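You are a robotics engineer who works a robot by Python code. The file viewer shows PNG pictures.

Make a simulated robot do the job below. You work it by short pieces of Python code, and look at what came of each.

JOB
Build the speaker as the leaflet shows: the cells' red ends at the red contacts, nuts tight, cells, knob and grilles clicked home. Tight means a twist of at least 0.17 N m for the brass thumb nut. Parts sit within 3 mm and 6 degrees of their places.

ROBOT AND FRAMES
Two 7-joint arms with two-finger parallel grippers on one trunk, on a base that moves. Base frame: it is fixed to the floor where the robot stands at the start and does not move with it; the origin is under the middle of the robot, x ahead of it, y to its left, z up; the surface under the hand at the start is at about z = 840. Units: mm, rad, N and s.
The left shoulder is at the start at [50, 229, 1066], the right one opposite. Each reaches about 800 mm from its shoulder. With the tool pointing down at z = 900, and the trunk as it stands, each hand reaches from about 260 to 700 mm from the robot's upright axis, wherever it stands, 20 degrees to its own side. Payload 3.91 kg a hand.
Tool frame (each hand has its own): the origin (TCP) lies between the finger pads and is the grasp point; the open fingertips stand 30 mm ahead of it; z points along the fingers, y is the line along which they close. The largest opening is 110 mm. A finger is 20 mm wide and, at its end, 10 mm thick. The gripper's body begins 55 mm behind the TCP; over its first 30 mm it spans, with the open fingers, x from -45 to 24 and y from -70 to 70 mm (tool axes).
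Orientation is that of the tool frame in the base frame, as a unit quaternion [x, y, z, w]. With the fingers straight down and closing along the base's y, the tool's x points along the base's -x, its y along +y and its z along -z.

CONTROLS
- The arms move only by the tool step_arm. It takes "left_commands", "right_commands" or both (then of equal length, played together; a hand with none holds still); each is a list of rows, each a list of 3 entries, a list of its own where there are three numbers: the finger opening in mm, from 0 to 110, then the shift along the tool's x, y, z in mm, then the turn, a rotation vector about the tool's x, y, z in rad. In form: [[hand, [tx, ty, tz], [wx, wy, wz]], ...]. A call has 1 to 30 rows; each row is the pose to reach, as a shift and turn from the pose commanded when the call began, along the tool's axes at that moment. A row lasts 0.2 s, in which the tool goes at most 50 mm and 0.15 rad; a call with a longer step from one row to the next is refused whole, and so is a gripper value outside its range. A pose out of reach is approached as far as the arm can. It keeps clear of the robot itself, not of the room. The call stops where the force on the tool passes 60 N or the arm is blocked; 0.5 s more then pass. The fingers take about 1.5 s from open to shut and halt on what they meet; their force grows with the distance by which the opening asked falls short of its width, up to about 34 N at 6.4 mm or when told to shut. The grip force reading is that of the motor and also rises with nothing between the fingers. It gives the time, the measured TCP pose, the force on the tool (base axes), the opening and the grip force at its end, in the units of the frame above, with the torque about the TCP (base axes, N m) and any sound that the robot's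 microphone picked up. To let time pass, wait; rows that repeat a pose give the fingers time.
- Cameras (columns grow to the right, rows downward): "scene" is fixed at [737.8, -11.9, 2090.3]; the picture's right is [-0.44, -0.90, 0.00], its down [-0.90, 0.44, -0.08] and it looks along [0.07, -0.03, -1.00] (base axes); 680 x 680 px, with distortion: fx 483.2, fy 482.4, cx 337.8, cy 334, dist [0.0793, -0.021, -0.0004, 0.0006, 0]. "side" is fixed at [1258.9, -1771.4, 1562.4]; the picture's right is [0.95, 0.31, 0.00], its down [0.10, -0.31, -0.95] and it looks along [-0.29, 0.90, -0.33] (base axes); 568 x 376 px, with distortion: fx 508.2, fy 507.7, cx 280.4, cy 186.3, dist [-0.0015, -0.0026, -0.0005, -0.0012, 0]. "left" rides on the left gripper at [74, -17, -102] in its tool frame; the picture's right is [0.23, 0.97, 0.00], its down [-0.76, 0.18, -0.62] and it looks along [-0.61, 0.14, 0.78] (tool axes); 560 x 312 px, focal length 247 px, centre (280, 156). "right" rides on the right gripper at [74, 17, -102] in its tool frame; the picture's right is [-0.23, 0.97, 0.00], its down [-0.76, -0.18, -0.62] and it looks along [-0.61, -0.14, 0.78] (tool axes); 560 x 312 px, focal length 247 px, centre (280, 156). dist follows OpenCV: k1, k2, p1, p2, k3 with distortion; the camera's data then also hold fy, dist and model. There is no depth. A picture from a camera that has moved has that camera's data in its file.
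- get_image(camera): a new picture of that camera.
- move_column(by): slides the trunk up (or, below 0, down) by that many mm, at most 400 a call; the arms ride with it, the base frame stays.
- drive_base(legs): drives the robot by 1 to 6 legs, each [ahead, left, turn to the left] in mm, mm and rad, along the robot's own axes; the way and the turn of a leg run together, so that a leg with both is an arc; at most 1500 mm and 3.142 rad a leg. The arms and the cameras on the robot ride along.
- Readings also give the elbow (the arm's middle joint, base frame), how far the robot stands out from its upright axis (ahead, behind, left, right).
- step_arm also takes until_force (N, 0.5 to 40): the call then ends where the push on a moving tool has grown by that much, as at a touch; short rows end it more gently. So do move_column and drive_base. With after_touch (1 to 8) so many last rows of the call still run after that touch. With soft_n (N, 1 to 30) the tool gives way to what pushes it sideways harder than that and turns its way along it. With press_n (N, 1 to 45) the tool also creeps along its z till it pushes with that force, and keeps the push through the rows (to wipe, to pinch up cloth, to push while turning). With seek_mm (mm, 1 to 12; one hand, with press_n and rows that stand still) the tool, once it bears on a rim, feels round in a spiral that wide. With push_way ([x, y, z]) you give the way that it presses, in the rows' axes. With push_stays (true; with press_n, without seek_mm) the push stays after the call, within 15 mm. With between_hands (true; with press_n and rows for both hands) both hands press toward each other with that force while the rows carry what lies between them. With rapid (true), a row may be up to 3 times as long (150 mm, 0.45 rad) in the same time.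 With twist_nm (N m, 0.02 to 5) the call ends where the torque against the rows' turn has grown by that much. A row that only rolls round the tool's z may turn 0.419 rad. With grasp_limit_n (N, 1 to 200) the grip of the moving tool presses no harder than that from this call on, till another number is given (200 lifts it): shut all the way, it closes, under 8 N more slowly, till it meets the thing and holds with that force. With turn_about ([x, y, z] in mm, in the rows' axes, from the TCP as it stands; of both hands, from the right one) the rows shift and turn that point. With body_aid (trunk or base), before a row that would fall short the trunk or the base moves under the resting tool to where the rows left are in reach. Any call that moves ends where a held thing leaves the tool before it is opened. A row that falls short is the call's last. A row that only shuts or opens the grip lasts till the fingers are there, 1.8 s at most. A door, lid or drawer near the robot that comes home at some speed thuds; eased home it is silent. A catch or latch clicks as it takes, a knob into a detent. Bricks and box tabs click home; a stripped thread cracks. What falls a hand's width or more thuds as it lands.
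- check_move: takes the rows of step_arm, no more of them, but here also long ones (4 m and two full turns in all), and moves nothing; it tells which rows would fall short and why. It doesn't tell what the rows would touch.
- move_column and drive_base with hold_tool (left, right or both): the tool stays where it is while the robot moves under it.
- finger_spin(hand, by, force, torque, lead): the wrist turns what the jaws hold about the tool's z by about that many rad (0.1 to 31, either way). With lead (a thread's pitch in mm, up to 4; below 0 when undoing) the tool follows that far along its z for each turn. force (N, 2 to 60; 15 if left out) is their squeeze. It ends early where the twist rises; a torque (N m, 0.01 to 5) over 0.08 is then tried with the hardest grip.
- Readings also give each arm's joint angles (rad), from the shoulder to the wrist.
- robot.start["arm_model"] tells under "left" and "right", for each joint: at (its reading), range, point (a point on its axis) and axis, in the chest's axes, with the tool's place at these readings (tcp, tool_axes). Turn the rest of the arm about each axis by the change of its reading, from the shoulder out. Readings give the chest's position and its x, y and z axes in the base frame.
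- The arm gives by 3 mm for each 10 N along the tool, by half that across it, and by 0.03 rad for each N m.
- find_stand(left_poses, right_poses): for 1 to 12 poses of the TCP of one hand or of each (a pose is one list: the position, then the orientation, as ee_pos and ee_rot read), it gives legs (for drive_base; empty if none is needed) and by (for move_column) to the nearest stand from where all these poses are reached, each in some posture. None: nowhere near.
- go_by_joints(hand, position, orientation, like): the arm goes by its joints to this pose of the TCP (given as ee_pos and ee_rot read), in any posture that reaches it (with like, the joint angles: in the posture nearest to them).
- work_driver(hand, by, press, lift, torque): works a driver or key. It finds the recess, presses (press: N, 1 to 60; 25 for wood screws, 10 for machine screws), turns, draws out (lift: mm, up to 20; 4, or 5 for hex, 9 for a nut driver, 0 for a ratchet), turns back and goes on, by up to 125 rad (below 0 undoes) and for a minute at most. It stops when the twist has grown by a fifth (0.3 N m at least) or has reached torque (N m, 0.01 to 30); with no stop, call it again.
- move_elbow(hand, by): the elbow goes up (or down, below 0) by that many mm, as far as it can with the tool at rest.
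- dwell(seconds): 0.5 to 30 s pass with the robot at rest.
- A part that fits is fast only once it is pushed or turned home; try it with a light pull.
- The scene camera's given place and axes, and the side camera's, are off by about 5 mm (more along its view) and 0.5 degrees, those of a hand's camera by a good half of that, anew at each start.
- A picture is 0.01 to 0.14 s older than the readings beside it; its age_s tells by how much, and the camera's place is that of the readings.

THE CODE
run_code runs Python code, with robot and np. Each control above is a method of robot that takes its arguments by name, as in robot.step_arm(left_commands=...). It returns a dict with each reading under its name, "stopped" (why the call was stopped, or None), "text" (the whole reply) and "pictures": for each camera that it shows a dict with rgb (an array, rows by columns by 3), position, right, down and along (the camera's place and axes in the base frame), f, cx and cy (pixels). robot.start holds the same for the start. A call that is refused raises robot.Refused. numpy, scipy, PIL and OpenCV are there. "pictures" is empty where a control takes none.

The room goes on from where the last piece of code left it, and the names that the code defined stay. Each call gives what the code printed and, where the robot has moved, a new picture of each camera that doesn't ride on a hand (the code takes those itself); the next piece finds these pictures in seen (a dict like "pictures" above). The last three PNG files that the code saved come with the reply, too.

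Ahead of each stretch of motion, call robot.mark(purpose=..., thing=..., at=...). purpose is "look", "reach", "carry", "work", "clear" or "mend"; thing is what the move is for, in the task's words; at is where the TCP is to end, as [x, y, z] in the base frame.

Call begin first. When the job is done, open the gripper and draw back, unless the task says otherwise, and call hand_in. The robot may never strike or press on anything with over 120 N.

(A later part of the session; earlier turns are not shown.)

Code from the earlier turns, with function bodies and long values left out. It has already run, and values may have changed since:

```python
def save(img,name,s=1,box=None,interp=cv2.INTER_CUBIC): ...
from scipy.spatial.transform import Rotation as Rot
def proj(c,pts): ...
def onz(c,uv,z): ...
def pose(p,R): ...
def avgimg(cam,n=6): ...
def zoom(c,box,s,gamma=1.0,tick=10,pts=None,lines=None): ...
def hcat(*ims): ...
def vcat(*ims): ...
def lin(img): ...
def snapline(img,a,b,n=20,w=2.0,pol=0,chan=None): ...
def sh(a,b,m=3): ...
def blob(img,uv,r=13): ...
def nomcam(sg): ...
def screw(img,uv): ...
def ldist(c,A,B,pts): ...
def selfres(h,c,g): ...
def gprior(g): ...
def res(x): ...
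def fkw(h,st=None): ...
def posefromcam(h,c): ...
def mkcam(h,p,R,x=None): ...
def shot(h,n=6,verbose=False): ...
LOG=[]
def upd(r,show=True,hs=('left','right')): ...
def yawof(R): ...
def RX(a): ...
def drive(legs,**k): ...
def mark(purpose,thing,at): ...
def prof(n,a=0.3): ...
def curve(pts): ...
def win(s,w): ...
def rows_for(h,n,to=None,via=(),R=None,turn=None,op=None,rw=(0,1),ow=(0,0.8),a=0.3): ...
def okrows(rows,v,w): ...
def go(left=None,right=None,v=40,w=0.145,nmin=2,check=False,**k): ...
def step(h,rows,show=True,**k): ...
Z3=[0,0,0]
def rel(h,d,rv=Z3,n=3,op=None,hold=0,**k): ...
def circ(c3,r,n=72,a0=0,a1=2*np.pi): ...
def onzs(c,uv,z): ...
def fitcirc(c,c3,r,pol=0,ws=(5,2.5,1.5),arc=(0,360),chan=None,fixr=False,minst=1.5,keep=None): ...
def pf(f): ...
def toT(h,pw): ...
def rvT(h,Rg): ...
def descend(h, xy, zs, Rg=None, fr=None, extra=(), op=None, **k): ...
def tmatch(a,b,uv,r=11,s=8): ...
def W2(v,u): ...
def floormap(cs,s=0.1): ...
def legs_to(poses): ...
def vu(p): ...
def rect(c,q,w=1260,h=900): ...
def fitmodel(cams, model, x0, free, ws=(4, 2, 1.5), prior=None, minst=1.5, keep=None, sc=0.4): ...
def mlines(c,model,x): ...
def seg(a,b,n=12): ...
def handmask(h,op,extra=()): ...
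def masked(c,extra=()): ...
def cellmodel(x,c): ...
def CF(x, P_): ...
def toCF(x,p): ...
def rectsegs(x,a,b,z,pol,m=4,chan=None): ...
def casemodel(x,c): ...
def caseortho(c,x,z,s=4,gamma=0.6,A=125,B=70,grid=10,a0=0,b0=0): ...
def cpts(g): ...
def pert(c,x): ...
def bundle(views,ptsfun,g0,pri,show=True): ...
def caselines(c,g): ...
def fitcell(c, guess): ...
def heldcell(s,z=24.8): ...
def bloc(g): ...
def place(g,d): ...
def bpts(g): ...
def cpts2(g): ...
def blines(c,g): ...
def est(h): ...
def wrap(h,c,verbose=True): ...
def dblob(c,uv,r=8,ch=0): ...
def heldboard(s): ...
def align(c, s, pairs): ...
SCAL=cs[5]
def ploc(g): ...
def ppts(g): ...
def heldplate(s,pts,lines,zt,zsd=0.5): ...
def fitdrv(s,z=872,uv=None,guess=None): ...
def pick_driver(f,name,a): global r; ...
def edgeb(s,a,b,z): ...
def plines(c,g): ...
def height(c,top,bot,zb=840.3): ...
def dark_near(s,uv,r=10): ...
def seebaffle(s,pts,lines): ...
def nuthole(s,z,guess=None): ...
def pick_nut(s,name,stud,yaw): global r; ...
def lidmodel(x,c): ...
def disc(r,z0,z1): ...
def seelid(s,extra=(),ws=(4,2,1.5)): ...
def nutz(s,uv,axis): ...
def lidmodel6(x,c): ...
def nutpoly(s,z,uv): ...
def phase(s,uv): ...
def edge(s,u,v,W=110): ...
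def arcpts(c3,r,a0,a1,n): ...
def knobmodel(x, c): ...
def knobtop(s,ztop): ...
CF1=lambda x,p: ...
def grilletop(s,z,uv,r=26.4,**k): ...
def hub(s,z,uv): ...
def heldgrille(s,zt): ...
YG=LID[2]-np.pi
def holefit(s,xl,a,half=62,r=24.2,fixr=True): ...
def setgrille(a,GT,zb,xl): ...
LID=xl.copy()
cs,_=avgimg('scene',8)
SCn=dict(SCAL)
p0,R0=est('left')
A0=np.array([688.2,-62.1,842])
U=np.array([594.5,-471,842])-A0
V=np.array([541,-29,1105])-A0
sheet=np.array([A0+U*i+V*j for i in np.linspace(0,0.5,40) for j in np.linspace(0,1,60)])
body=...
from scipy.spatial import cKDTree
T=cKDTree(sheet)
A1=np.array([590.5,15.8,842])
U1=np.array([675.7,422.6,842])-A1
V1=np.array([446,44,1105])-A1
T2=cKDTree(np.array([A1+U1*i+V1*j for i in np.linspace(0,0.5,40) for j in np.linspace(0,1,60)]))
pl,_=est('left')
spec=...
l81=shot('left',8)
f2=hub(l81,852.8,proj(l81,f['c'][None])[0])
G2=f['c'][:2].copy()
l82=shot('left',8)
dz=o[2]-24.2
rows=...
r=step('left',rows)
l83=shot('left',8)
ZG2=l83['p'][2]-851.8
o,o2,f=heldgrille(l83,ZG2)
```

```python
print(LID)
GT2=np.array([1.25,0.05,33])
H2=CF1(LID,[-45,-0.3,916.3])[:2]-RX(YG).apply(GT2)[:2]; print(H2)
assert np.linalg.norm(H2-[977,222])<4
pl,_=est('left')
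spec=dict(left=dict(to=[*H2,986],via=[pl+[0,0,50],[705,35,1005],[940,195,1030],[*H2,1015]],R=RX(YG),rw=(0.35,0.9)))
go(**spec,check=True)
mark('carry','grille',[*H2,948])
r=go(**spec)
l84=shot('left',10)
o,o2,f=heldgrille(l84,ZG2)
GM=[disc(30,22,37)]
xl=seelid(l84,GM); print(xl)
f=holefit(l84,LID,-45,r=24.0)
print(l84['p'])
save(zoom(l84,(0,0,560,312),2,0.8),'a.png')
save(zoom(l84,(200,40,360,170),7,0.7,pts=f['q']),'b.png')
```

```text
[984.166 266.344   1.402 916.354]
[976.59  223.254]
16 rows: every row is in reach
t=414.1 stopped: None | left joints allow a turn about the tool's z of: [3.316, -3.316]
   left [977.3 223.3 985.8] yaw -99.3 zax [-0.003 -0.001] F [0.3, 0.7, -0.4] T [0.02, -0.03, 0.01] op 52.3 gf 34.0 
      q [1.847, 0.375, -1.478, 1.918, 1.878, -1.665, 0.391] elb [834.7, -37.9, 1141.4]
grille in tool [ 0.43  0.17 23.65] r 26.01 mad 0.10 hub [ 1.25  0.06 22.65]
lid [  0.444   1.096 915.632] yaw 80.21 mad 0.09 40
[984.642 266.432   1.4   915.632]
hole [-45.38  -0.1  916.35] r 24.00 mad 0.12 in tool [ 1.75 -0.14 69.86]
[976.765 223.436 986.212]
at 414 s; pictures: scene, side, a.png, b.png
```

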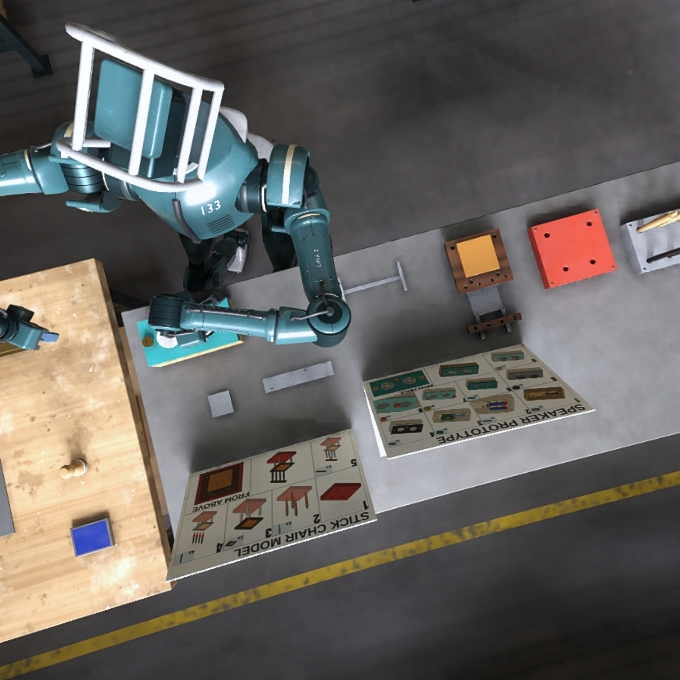

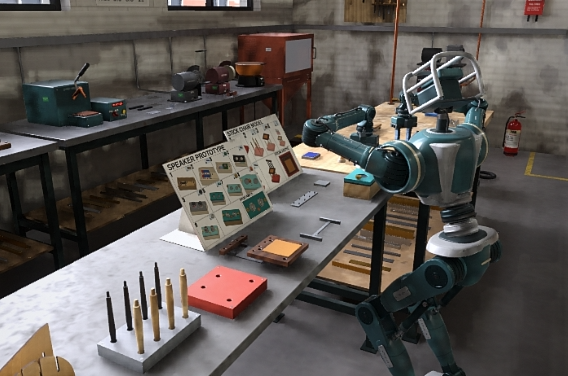

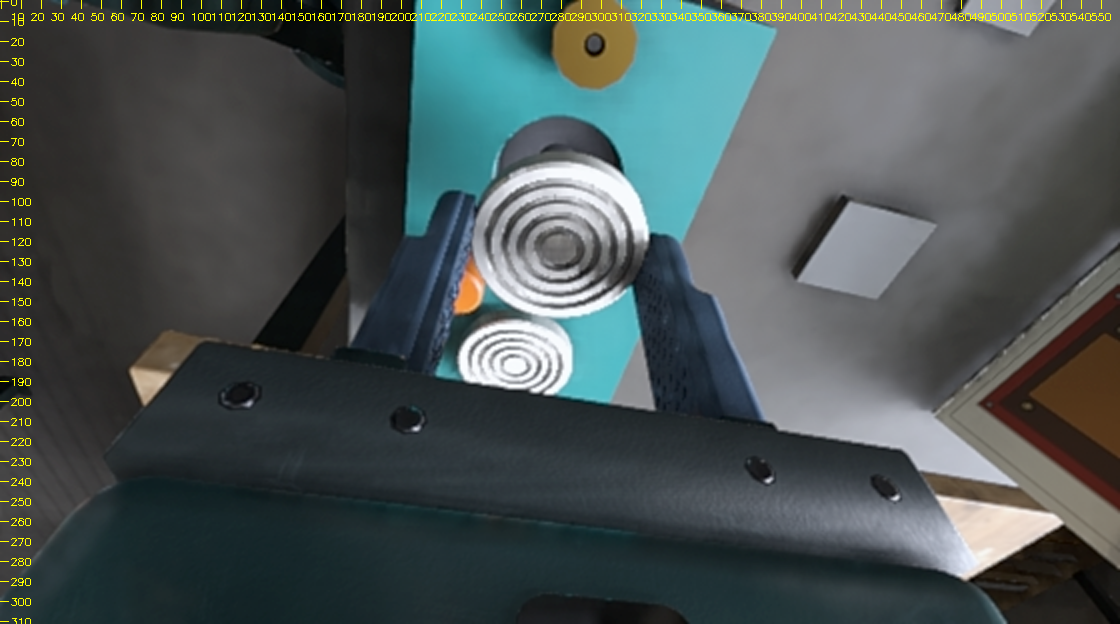

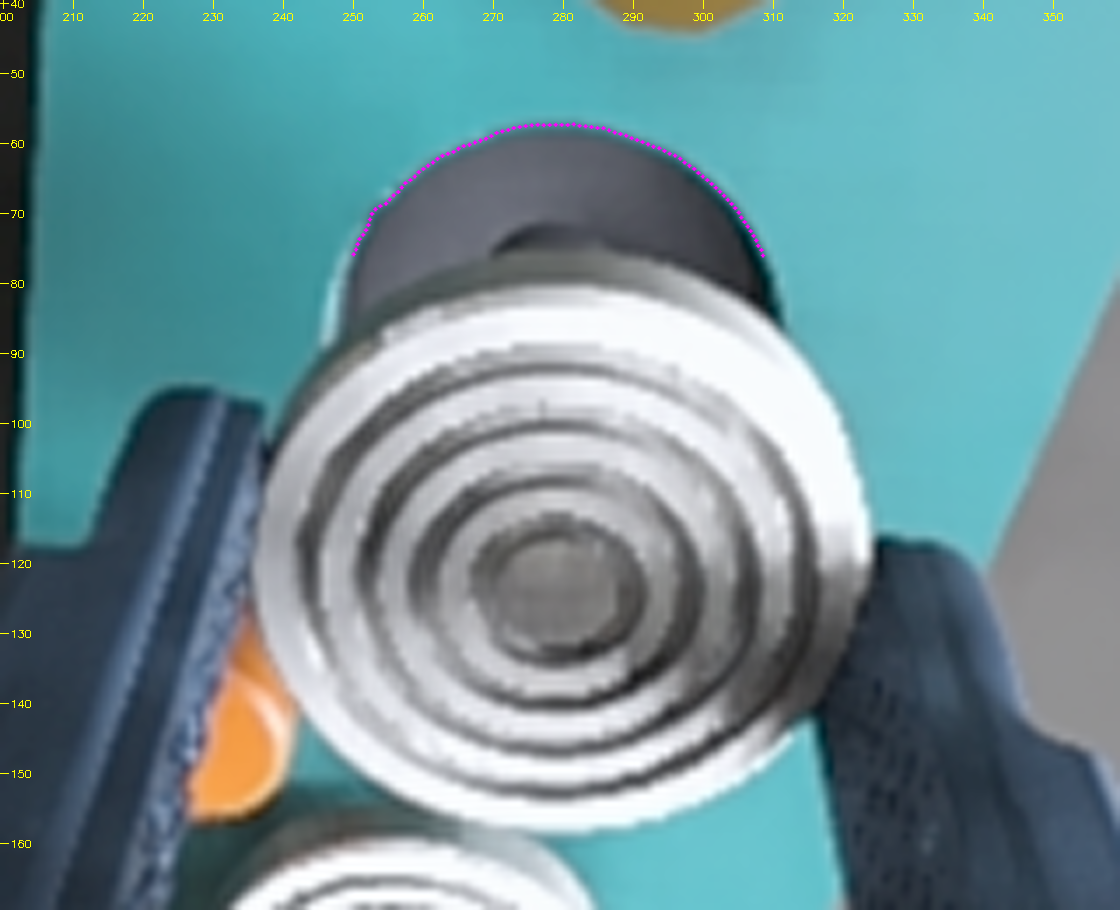

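```python
HW=f['c'].copy()+[0,0.15,0]; Rg=RX(YG); z0=916.3+35.2
tgt=HW[:2]-Rg.apply(GT2)[:2]
r=descend('left',tgt,[z0+29,z0+20,z0+12,z0+6.5,z0+4],Rg=Rg,until_force=5)
l85=shot('left',8); xl2=seelid(l85,GM)
q=HW+(CF1(xl2,[-45,0,0])-CF1(xl,[-45,0,0]))
if np.linalg.norm(q-HW)>1.5: q=HW
q=(q+HW)/2
e=l85['R'].inv().apply(q-l85['p']); print('hole in tool',e)
assert r['stopped'] is None and np.abs(e[:2]-GT2[:2]).max()<2.5
tgt=q[:2]-Rg.apply(GT2)[:2]
r=descend('left',tgt,[z0+d for d in (2.5,1.2,0,-1.5,-3,-4.5,-6,-7.5,-9)],Rg=Rg,until_force=8)
l86=shot('left',8); o,o2,f=heldgrille(l86,ZG2)
save(zoom(l86,(180,0,380,200),5,0.7),'b.png')
```

```text
t=415.9 stopped: None | left joints allow a turn about the tool's z of: [3.316, -3.316]
   left [976.9 224.  955.9] yaw -99.9 zax [-0.001 -0.002] F [0.1, 0.1, -0.2] T [-0.06, 0.0, 0.01] op 52.3 gf 33.9 
      q [1.792, 0.38, -1.518, 1.951, 1.812, -1.621, 0.394] elb [833.9, -40.4, 1127.1]
lid [  0.684   0.874 916.423] yaw 80.26 mad 0.09 35
hole in tool [ 1.668 -0.409 39.886]
t=418.1 stopped: stopped in row 9 (left hand): the force on the tool changed by as much as was asked; the commanded pose now lies on the row's line, as far along as the tool got | left joints allow a turn about the tool's z of: [3.316, -3.316] ; heard: snap ; stopped in row 9 (left hand): the force on the tool changed by as much as was asked; the commanded pose now lies on the row's line, as far along as the tool got
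   left [977.8 222.3 949.6] yaw -99.7 zax [0.005 0.004] F [0.9, 0.7, -0.4] T [-0.01, 0.0, -0.01] op 52.3 gf 34.2 
      q [1.792, 0.389, -1.538, 1.963, 1.806, -1.595, 0.394] elb [833.1, -42.0, 1125.3]
grille in tool [ 0.44  0.25 23.65] r 26.06 mad 0.10 hub [ 1.12  0.09 22.65]
at 418 s; pictures: scene, side, b.png
```

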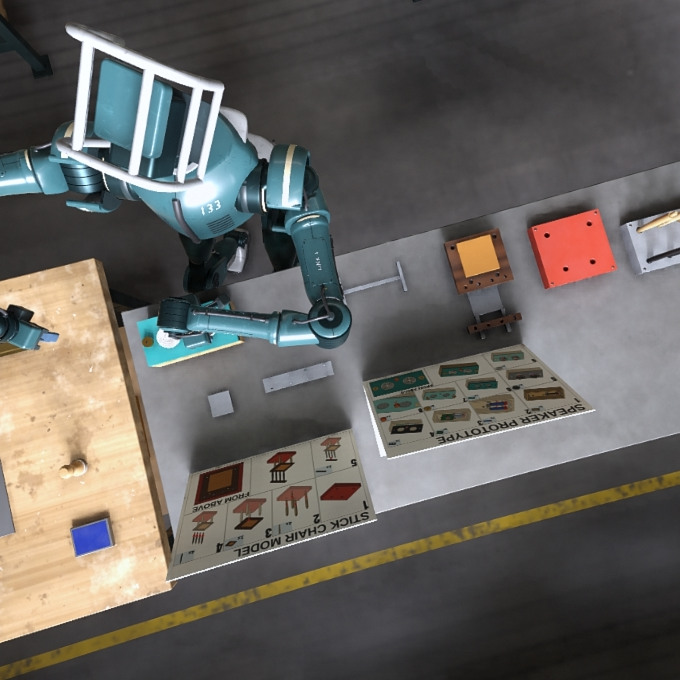

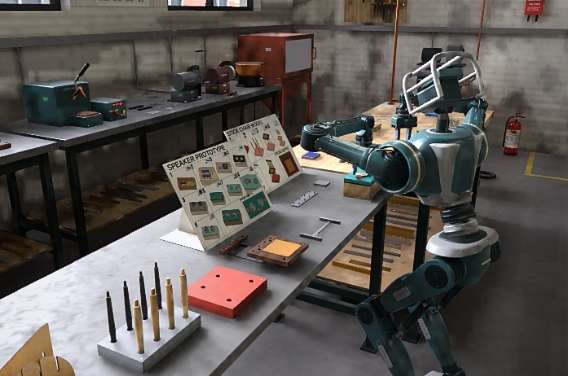

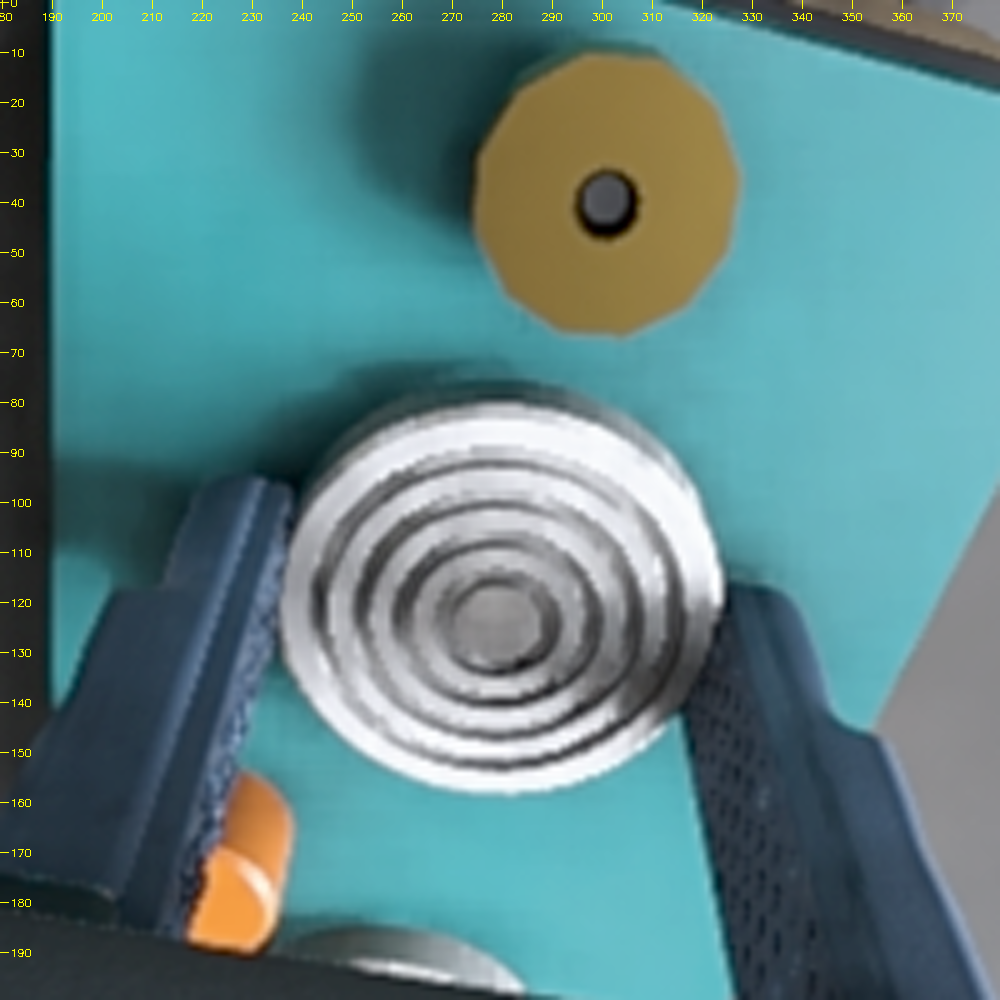

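```python
mark('work','grille',[977.8,222.3,951])
r=step('left',[[42,(0,0,-d),Z3] for d in (0.9,1.7,1.7,1.7,1.7)])
print(r['left_mean force'])
assert r['left_mean force'][2]<-1.5
mark('clear','grille',[920,110,1040])
r=step('left',[[72,Z3,Z3]])
pl,_=est('left')
spec=dict(left=dict(to=[920,110,1040],via=[pl+[0,0,45],pl+[-5,-10,90]],R=RX(np.radians(-110)),rw=(0.3,1)))
c_=go(**spec,check=True); assert 'every row is in reach' in c_['text']
r=go(**spec)
l87=shot('left',8); r87=shot('right',8); cs,_=avgimg('scene',8); cd,_=avgimg('side',8)
save(vcat(zoom(l87,(0,0,560,312),2,0.8),zoom(r87,(0,0,560,312),2,0.8)),'a.png')
save(hcat(zoom(cs,(125,285,255,380),6,0.8),zoom(cd,(330,150,400,210),9,0.8)),'b.png')
```

```text
t=419.2 stopped: None | left joints allow a turn about the tool's z of: [3.316, -3.316]
   left [978.  222.3 949.8] yaw -99.7 zax [0.005 0.005] F [1.4, 0.6, -6.1] T [0.02, 0.0, 0.01] op 52.3 gf 34.2 
      q [1.792, 0.389, -1.536, 1.965, 1.806, -1.595, 0.396] elb [833.1, -42.0, 1125.3]
[0.17, 0.42, -5.32]
t=420.2 stopped: None | left joints allow a turn about the tool's z of: [3.316, -3.316]
   left [977.8 222.5 949.9] yaw -99.7 zax [0.005 0.005] F [0.7, -0.6, 0.0] T [-0.03, -0.04, -0.05] op 72.5 gf 0.0 
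      q [1.791, 0.389, -1.536, 1.963, 1.805, -1.595, 0.394] elb [831.6, -40.8, 1124.3]
7 rows: every row is in reach
t=422.0 stopped: None | left joints allow a turn about the tool's z of: [2.967, -3.491]
   left [ 918.4  111.1 1041.9] yaw -110.2 zax [ 0.005 -0.004] F [0.8, -0.7, -0.2] T [0.01, 0.0, 0.03] op 72.5 gf 0.1 
      q [1.963, 0.773, -1.417, 2.054, 2.035, -1.808, -0.009] elb [833.9, -167.4, 1152.8]
at 422 s; pictures: scene, side, a.png, b.png
```

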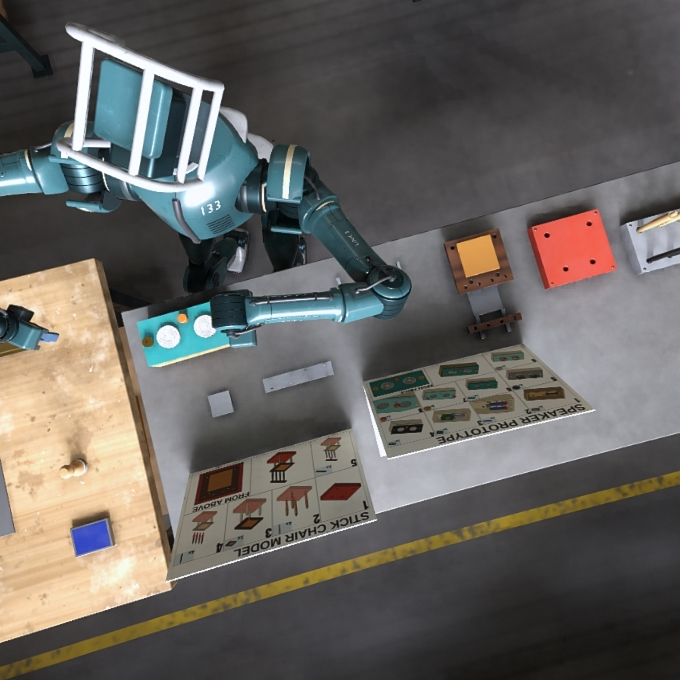

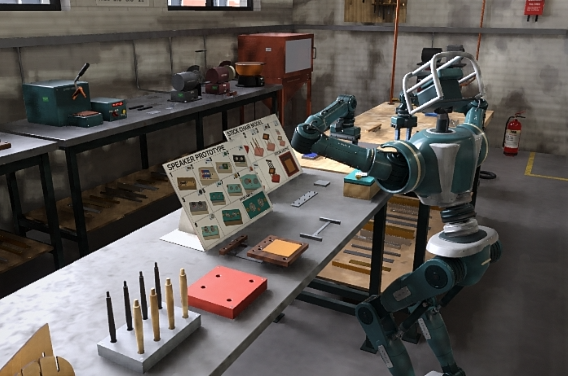

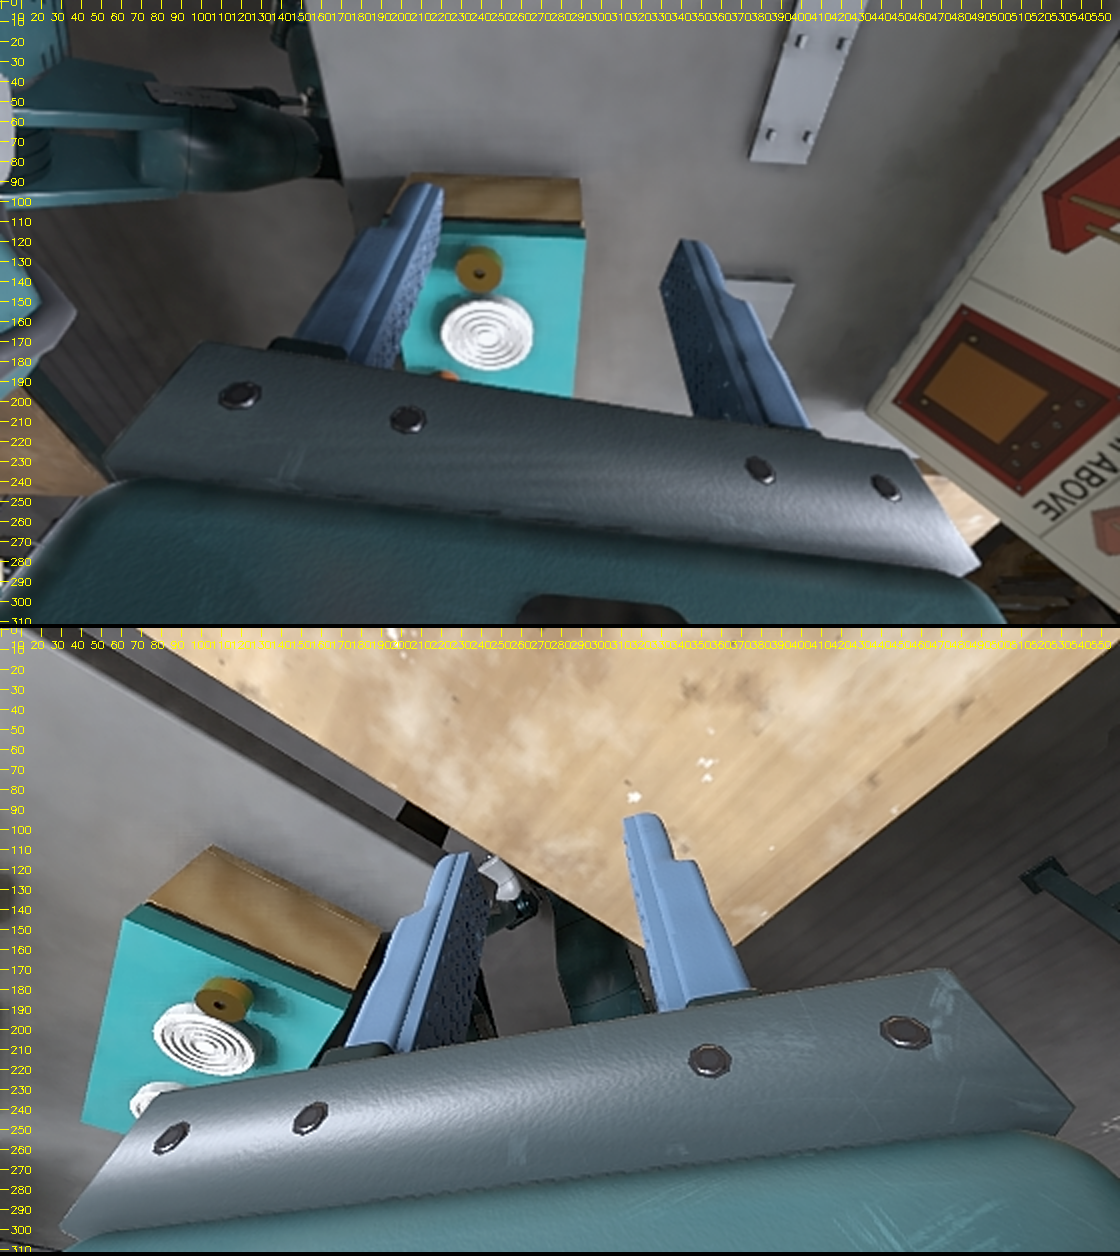

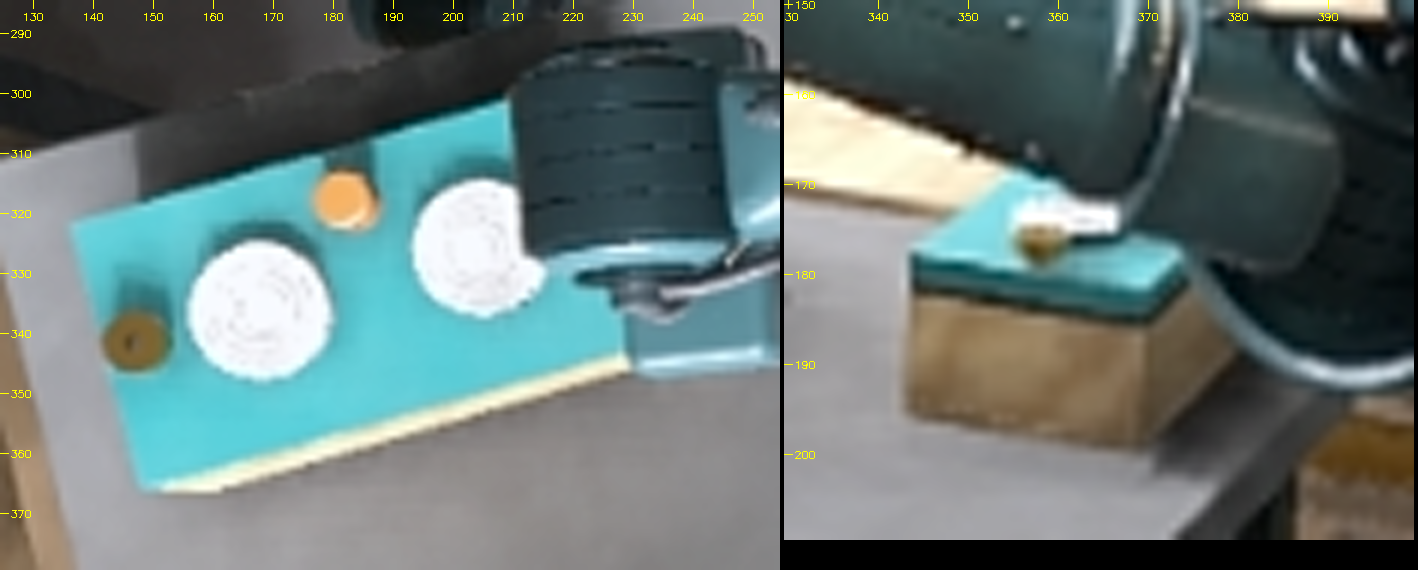

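```python
s0=robot.start['pictures']['scene']
save(hcat(zoom(s0,(0,150,680,620),1),zoom(cs,(0,150,680,620),1)),'a.png')
print([(l['time_s'],l.get('heard')) for l in LOG if l.get('heard')])
print(phase(l86,(301,39)))
```

```text
[(86.9, 'snap'), (102.2, 'snap'), (385.8, 'snap'), (401.8, 'snap'), (418.1, 'snap')]
(np.float64(0.2), np.float64(0.06), 49)
at 422 s; pictures: a.png
```

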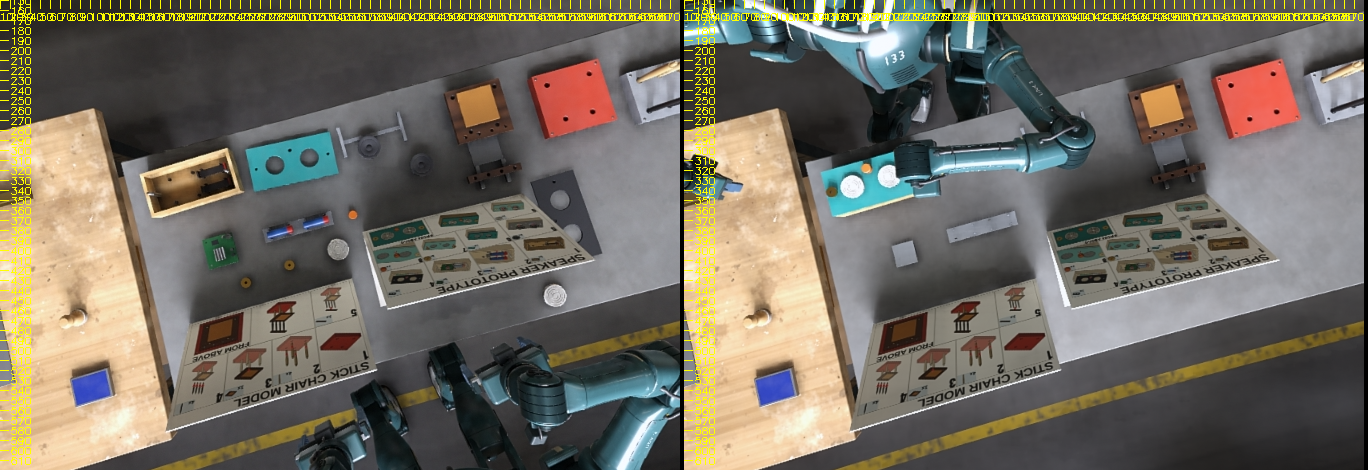

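Request:
hand_in()

```text
Handed in.
```

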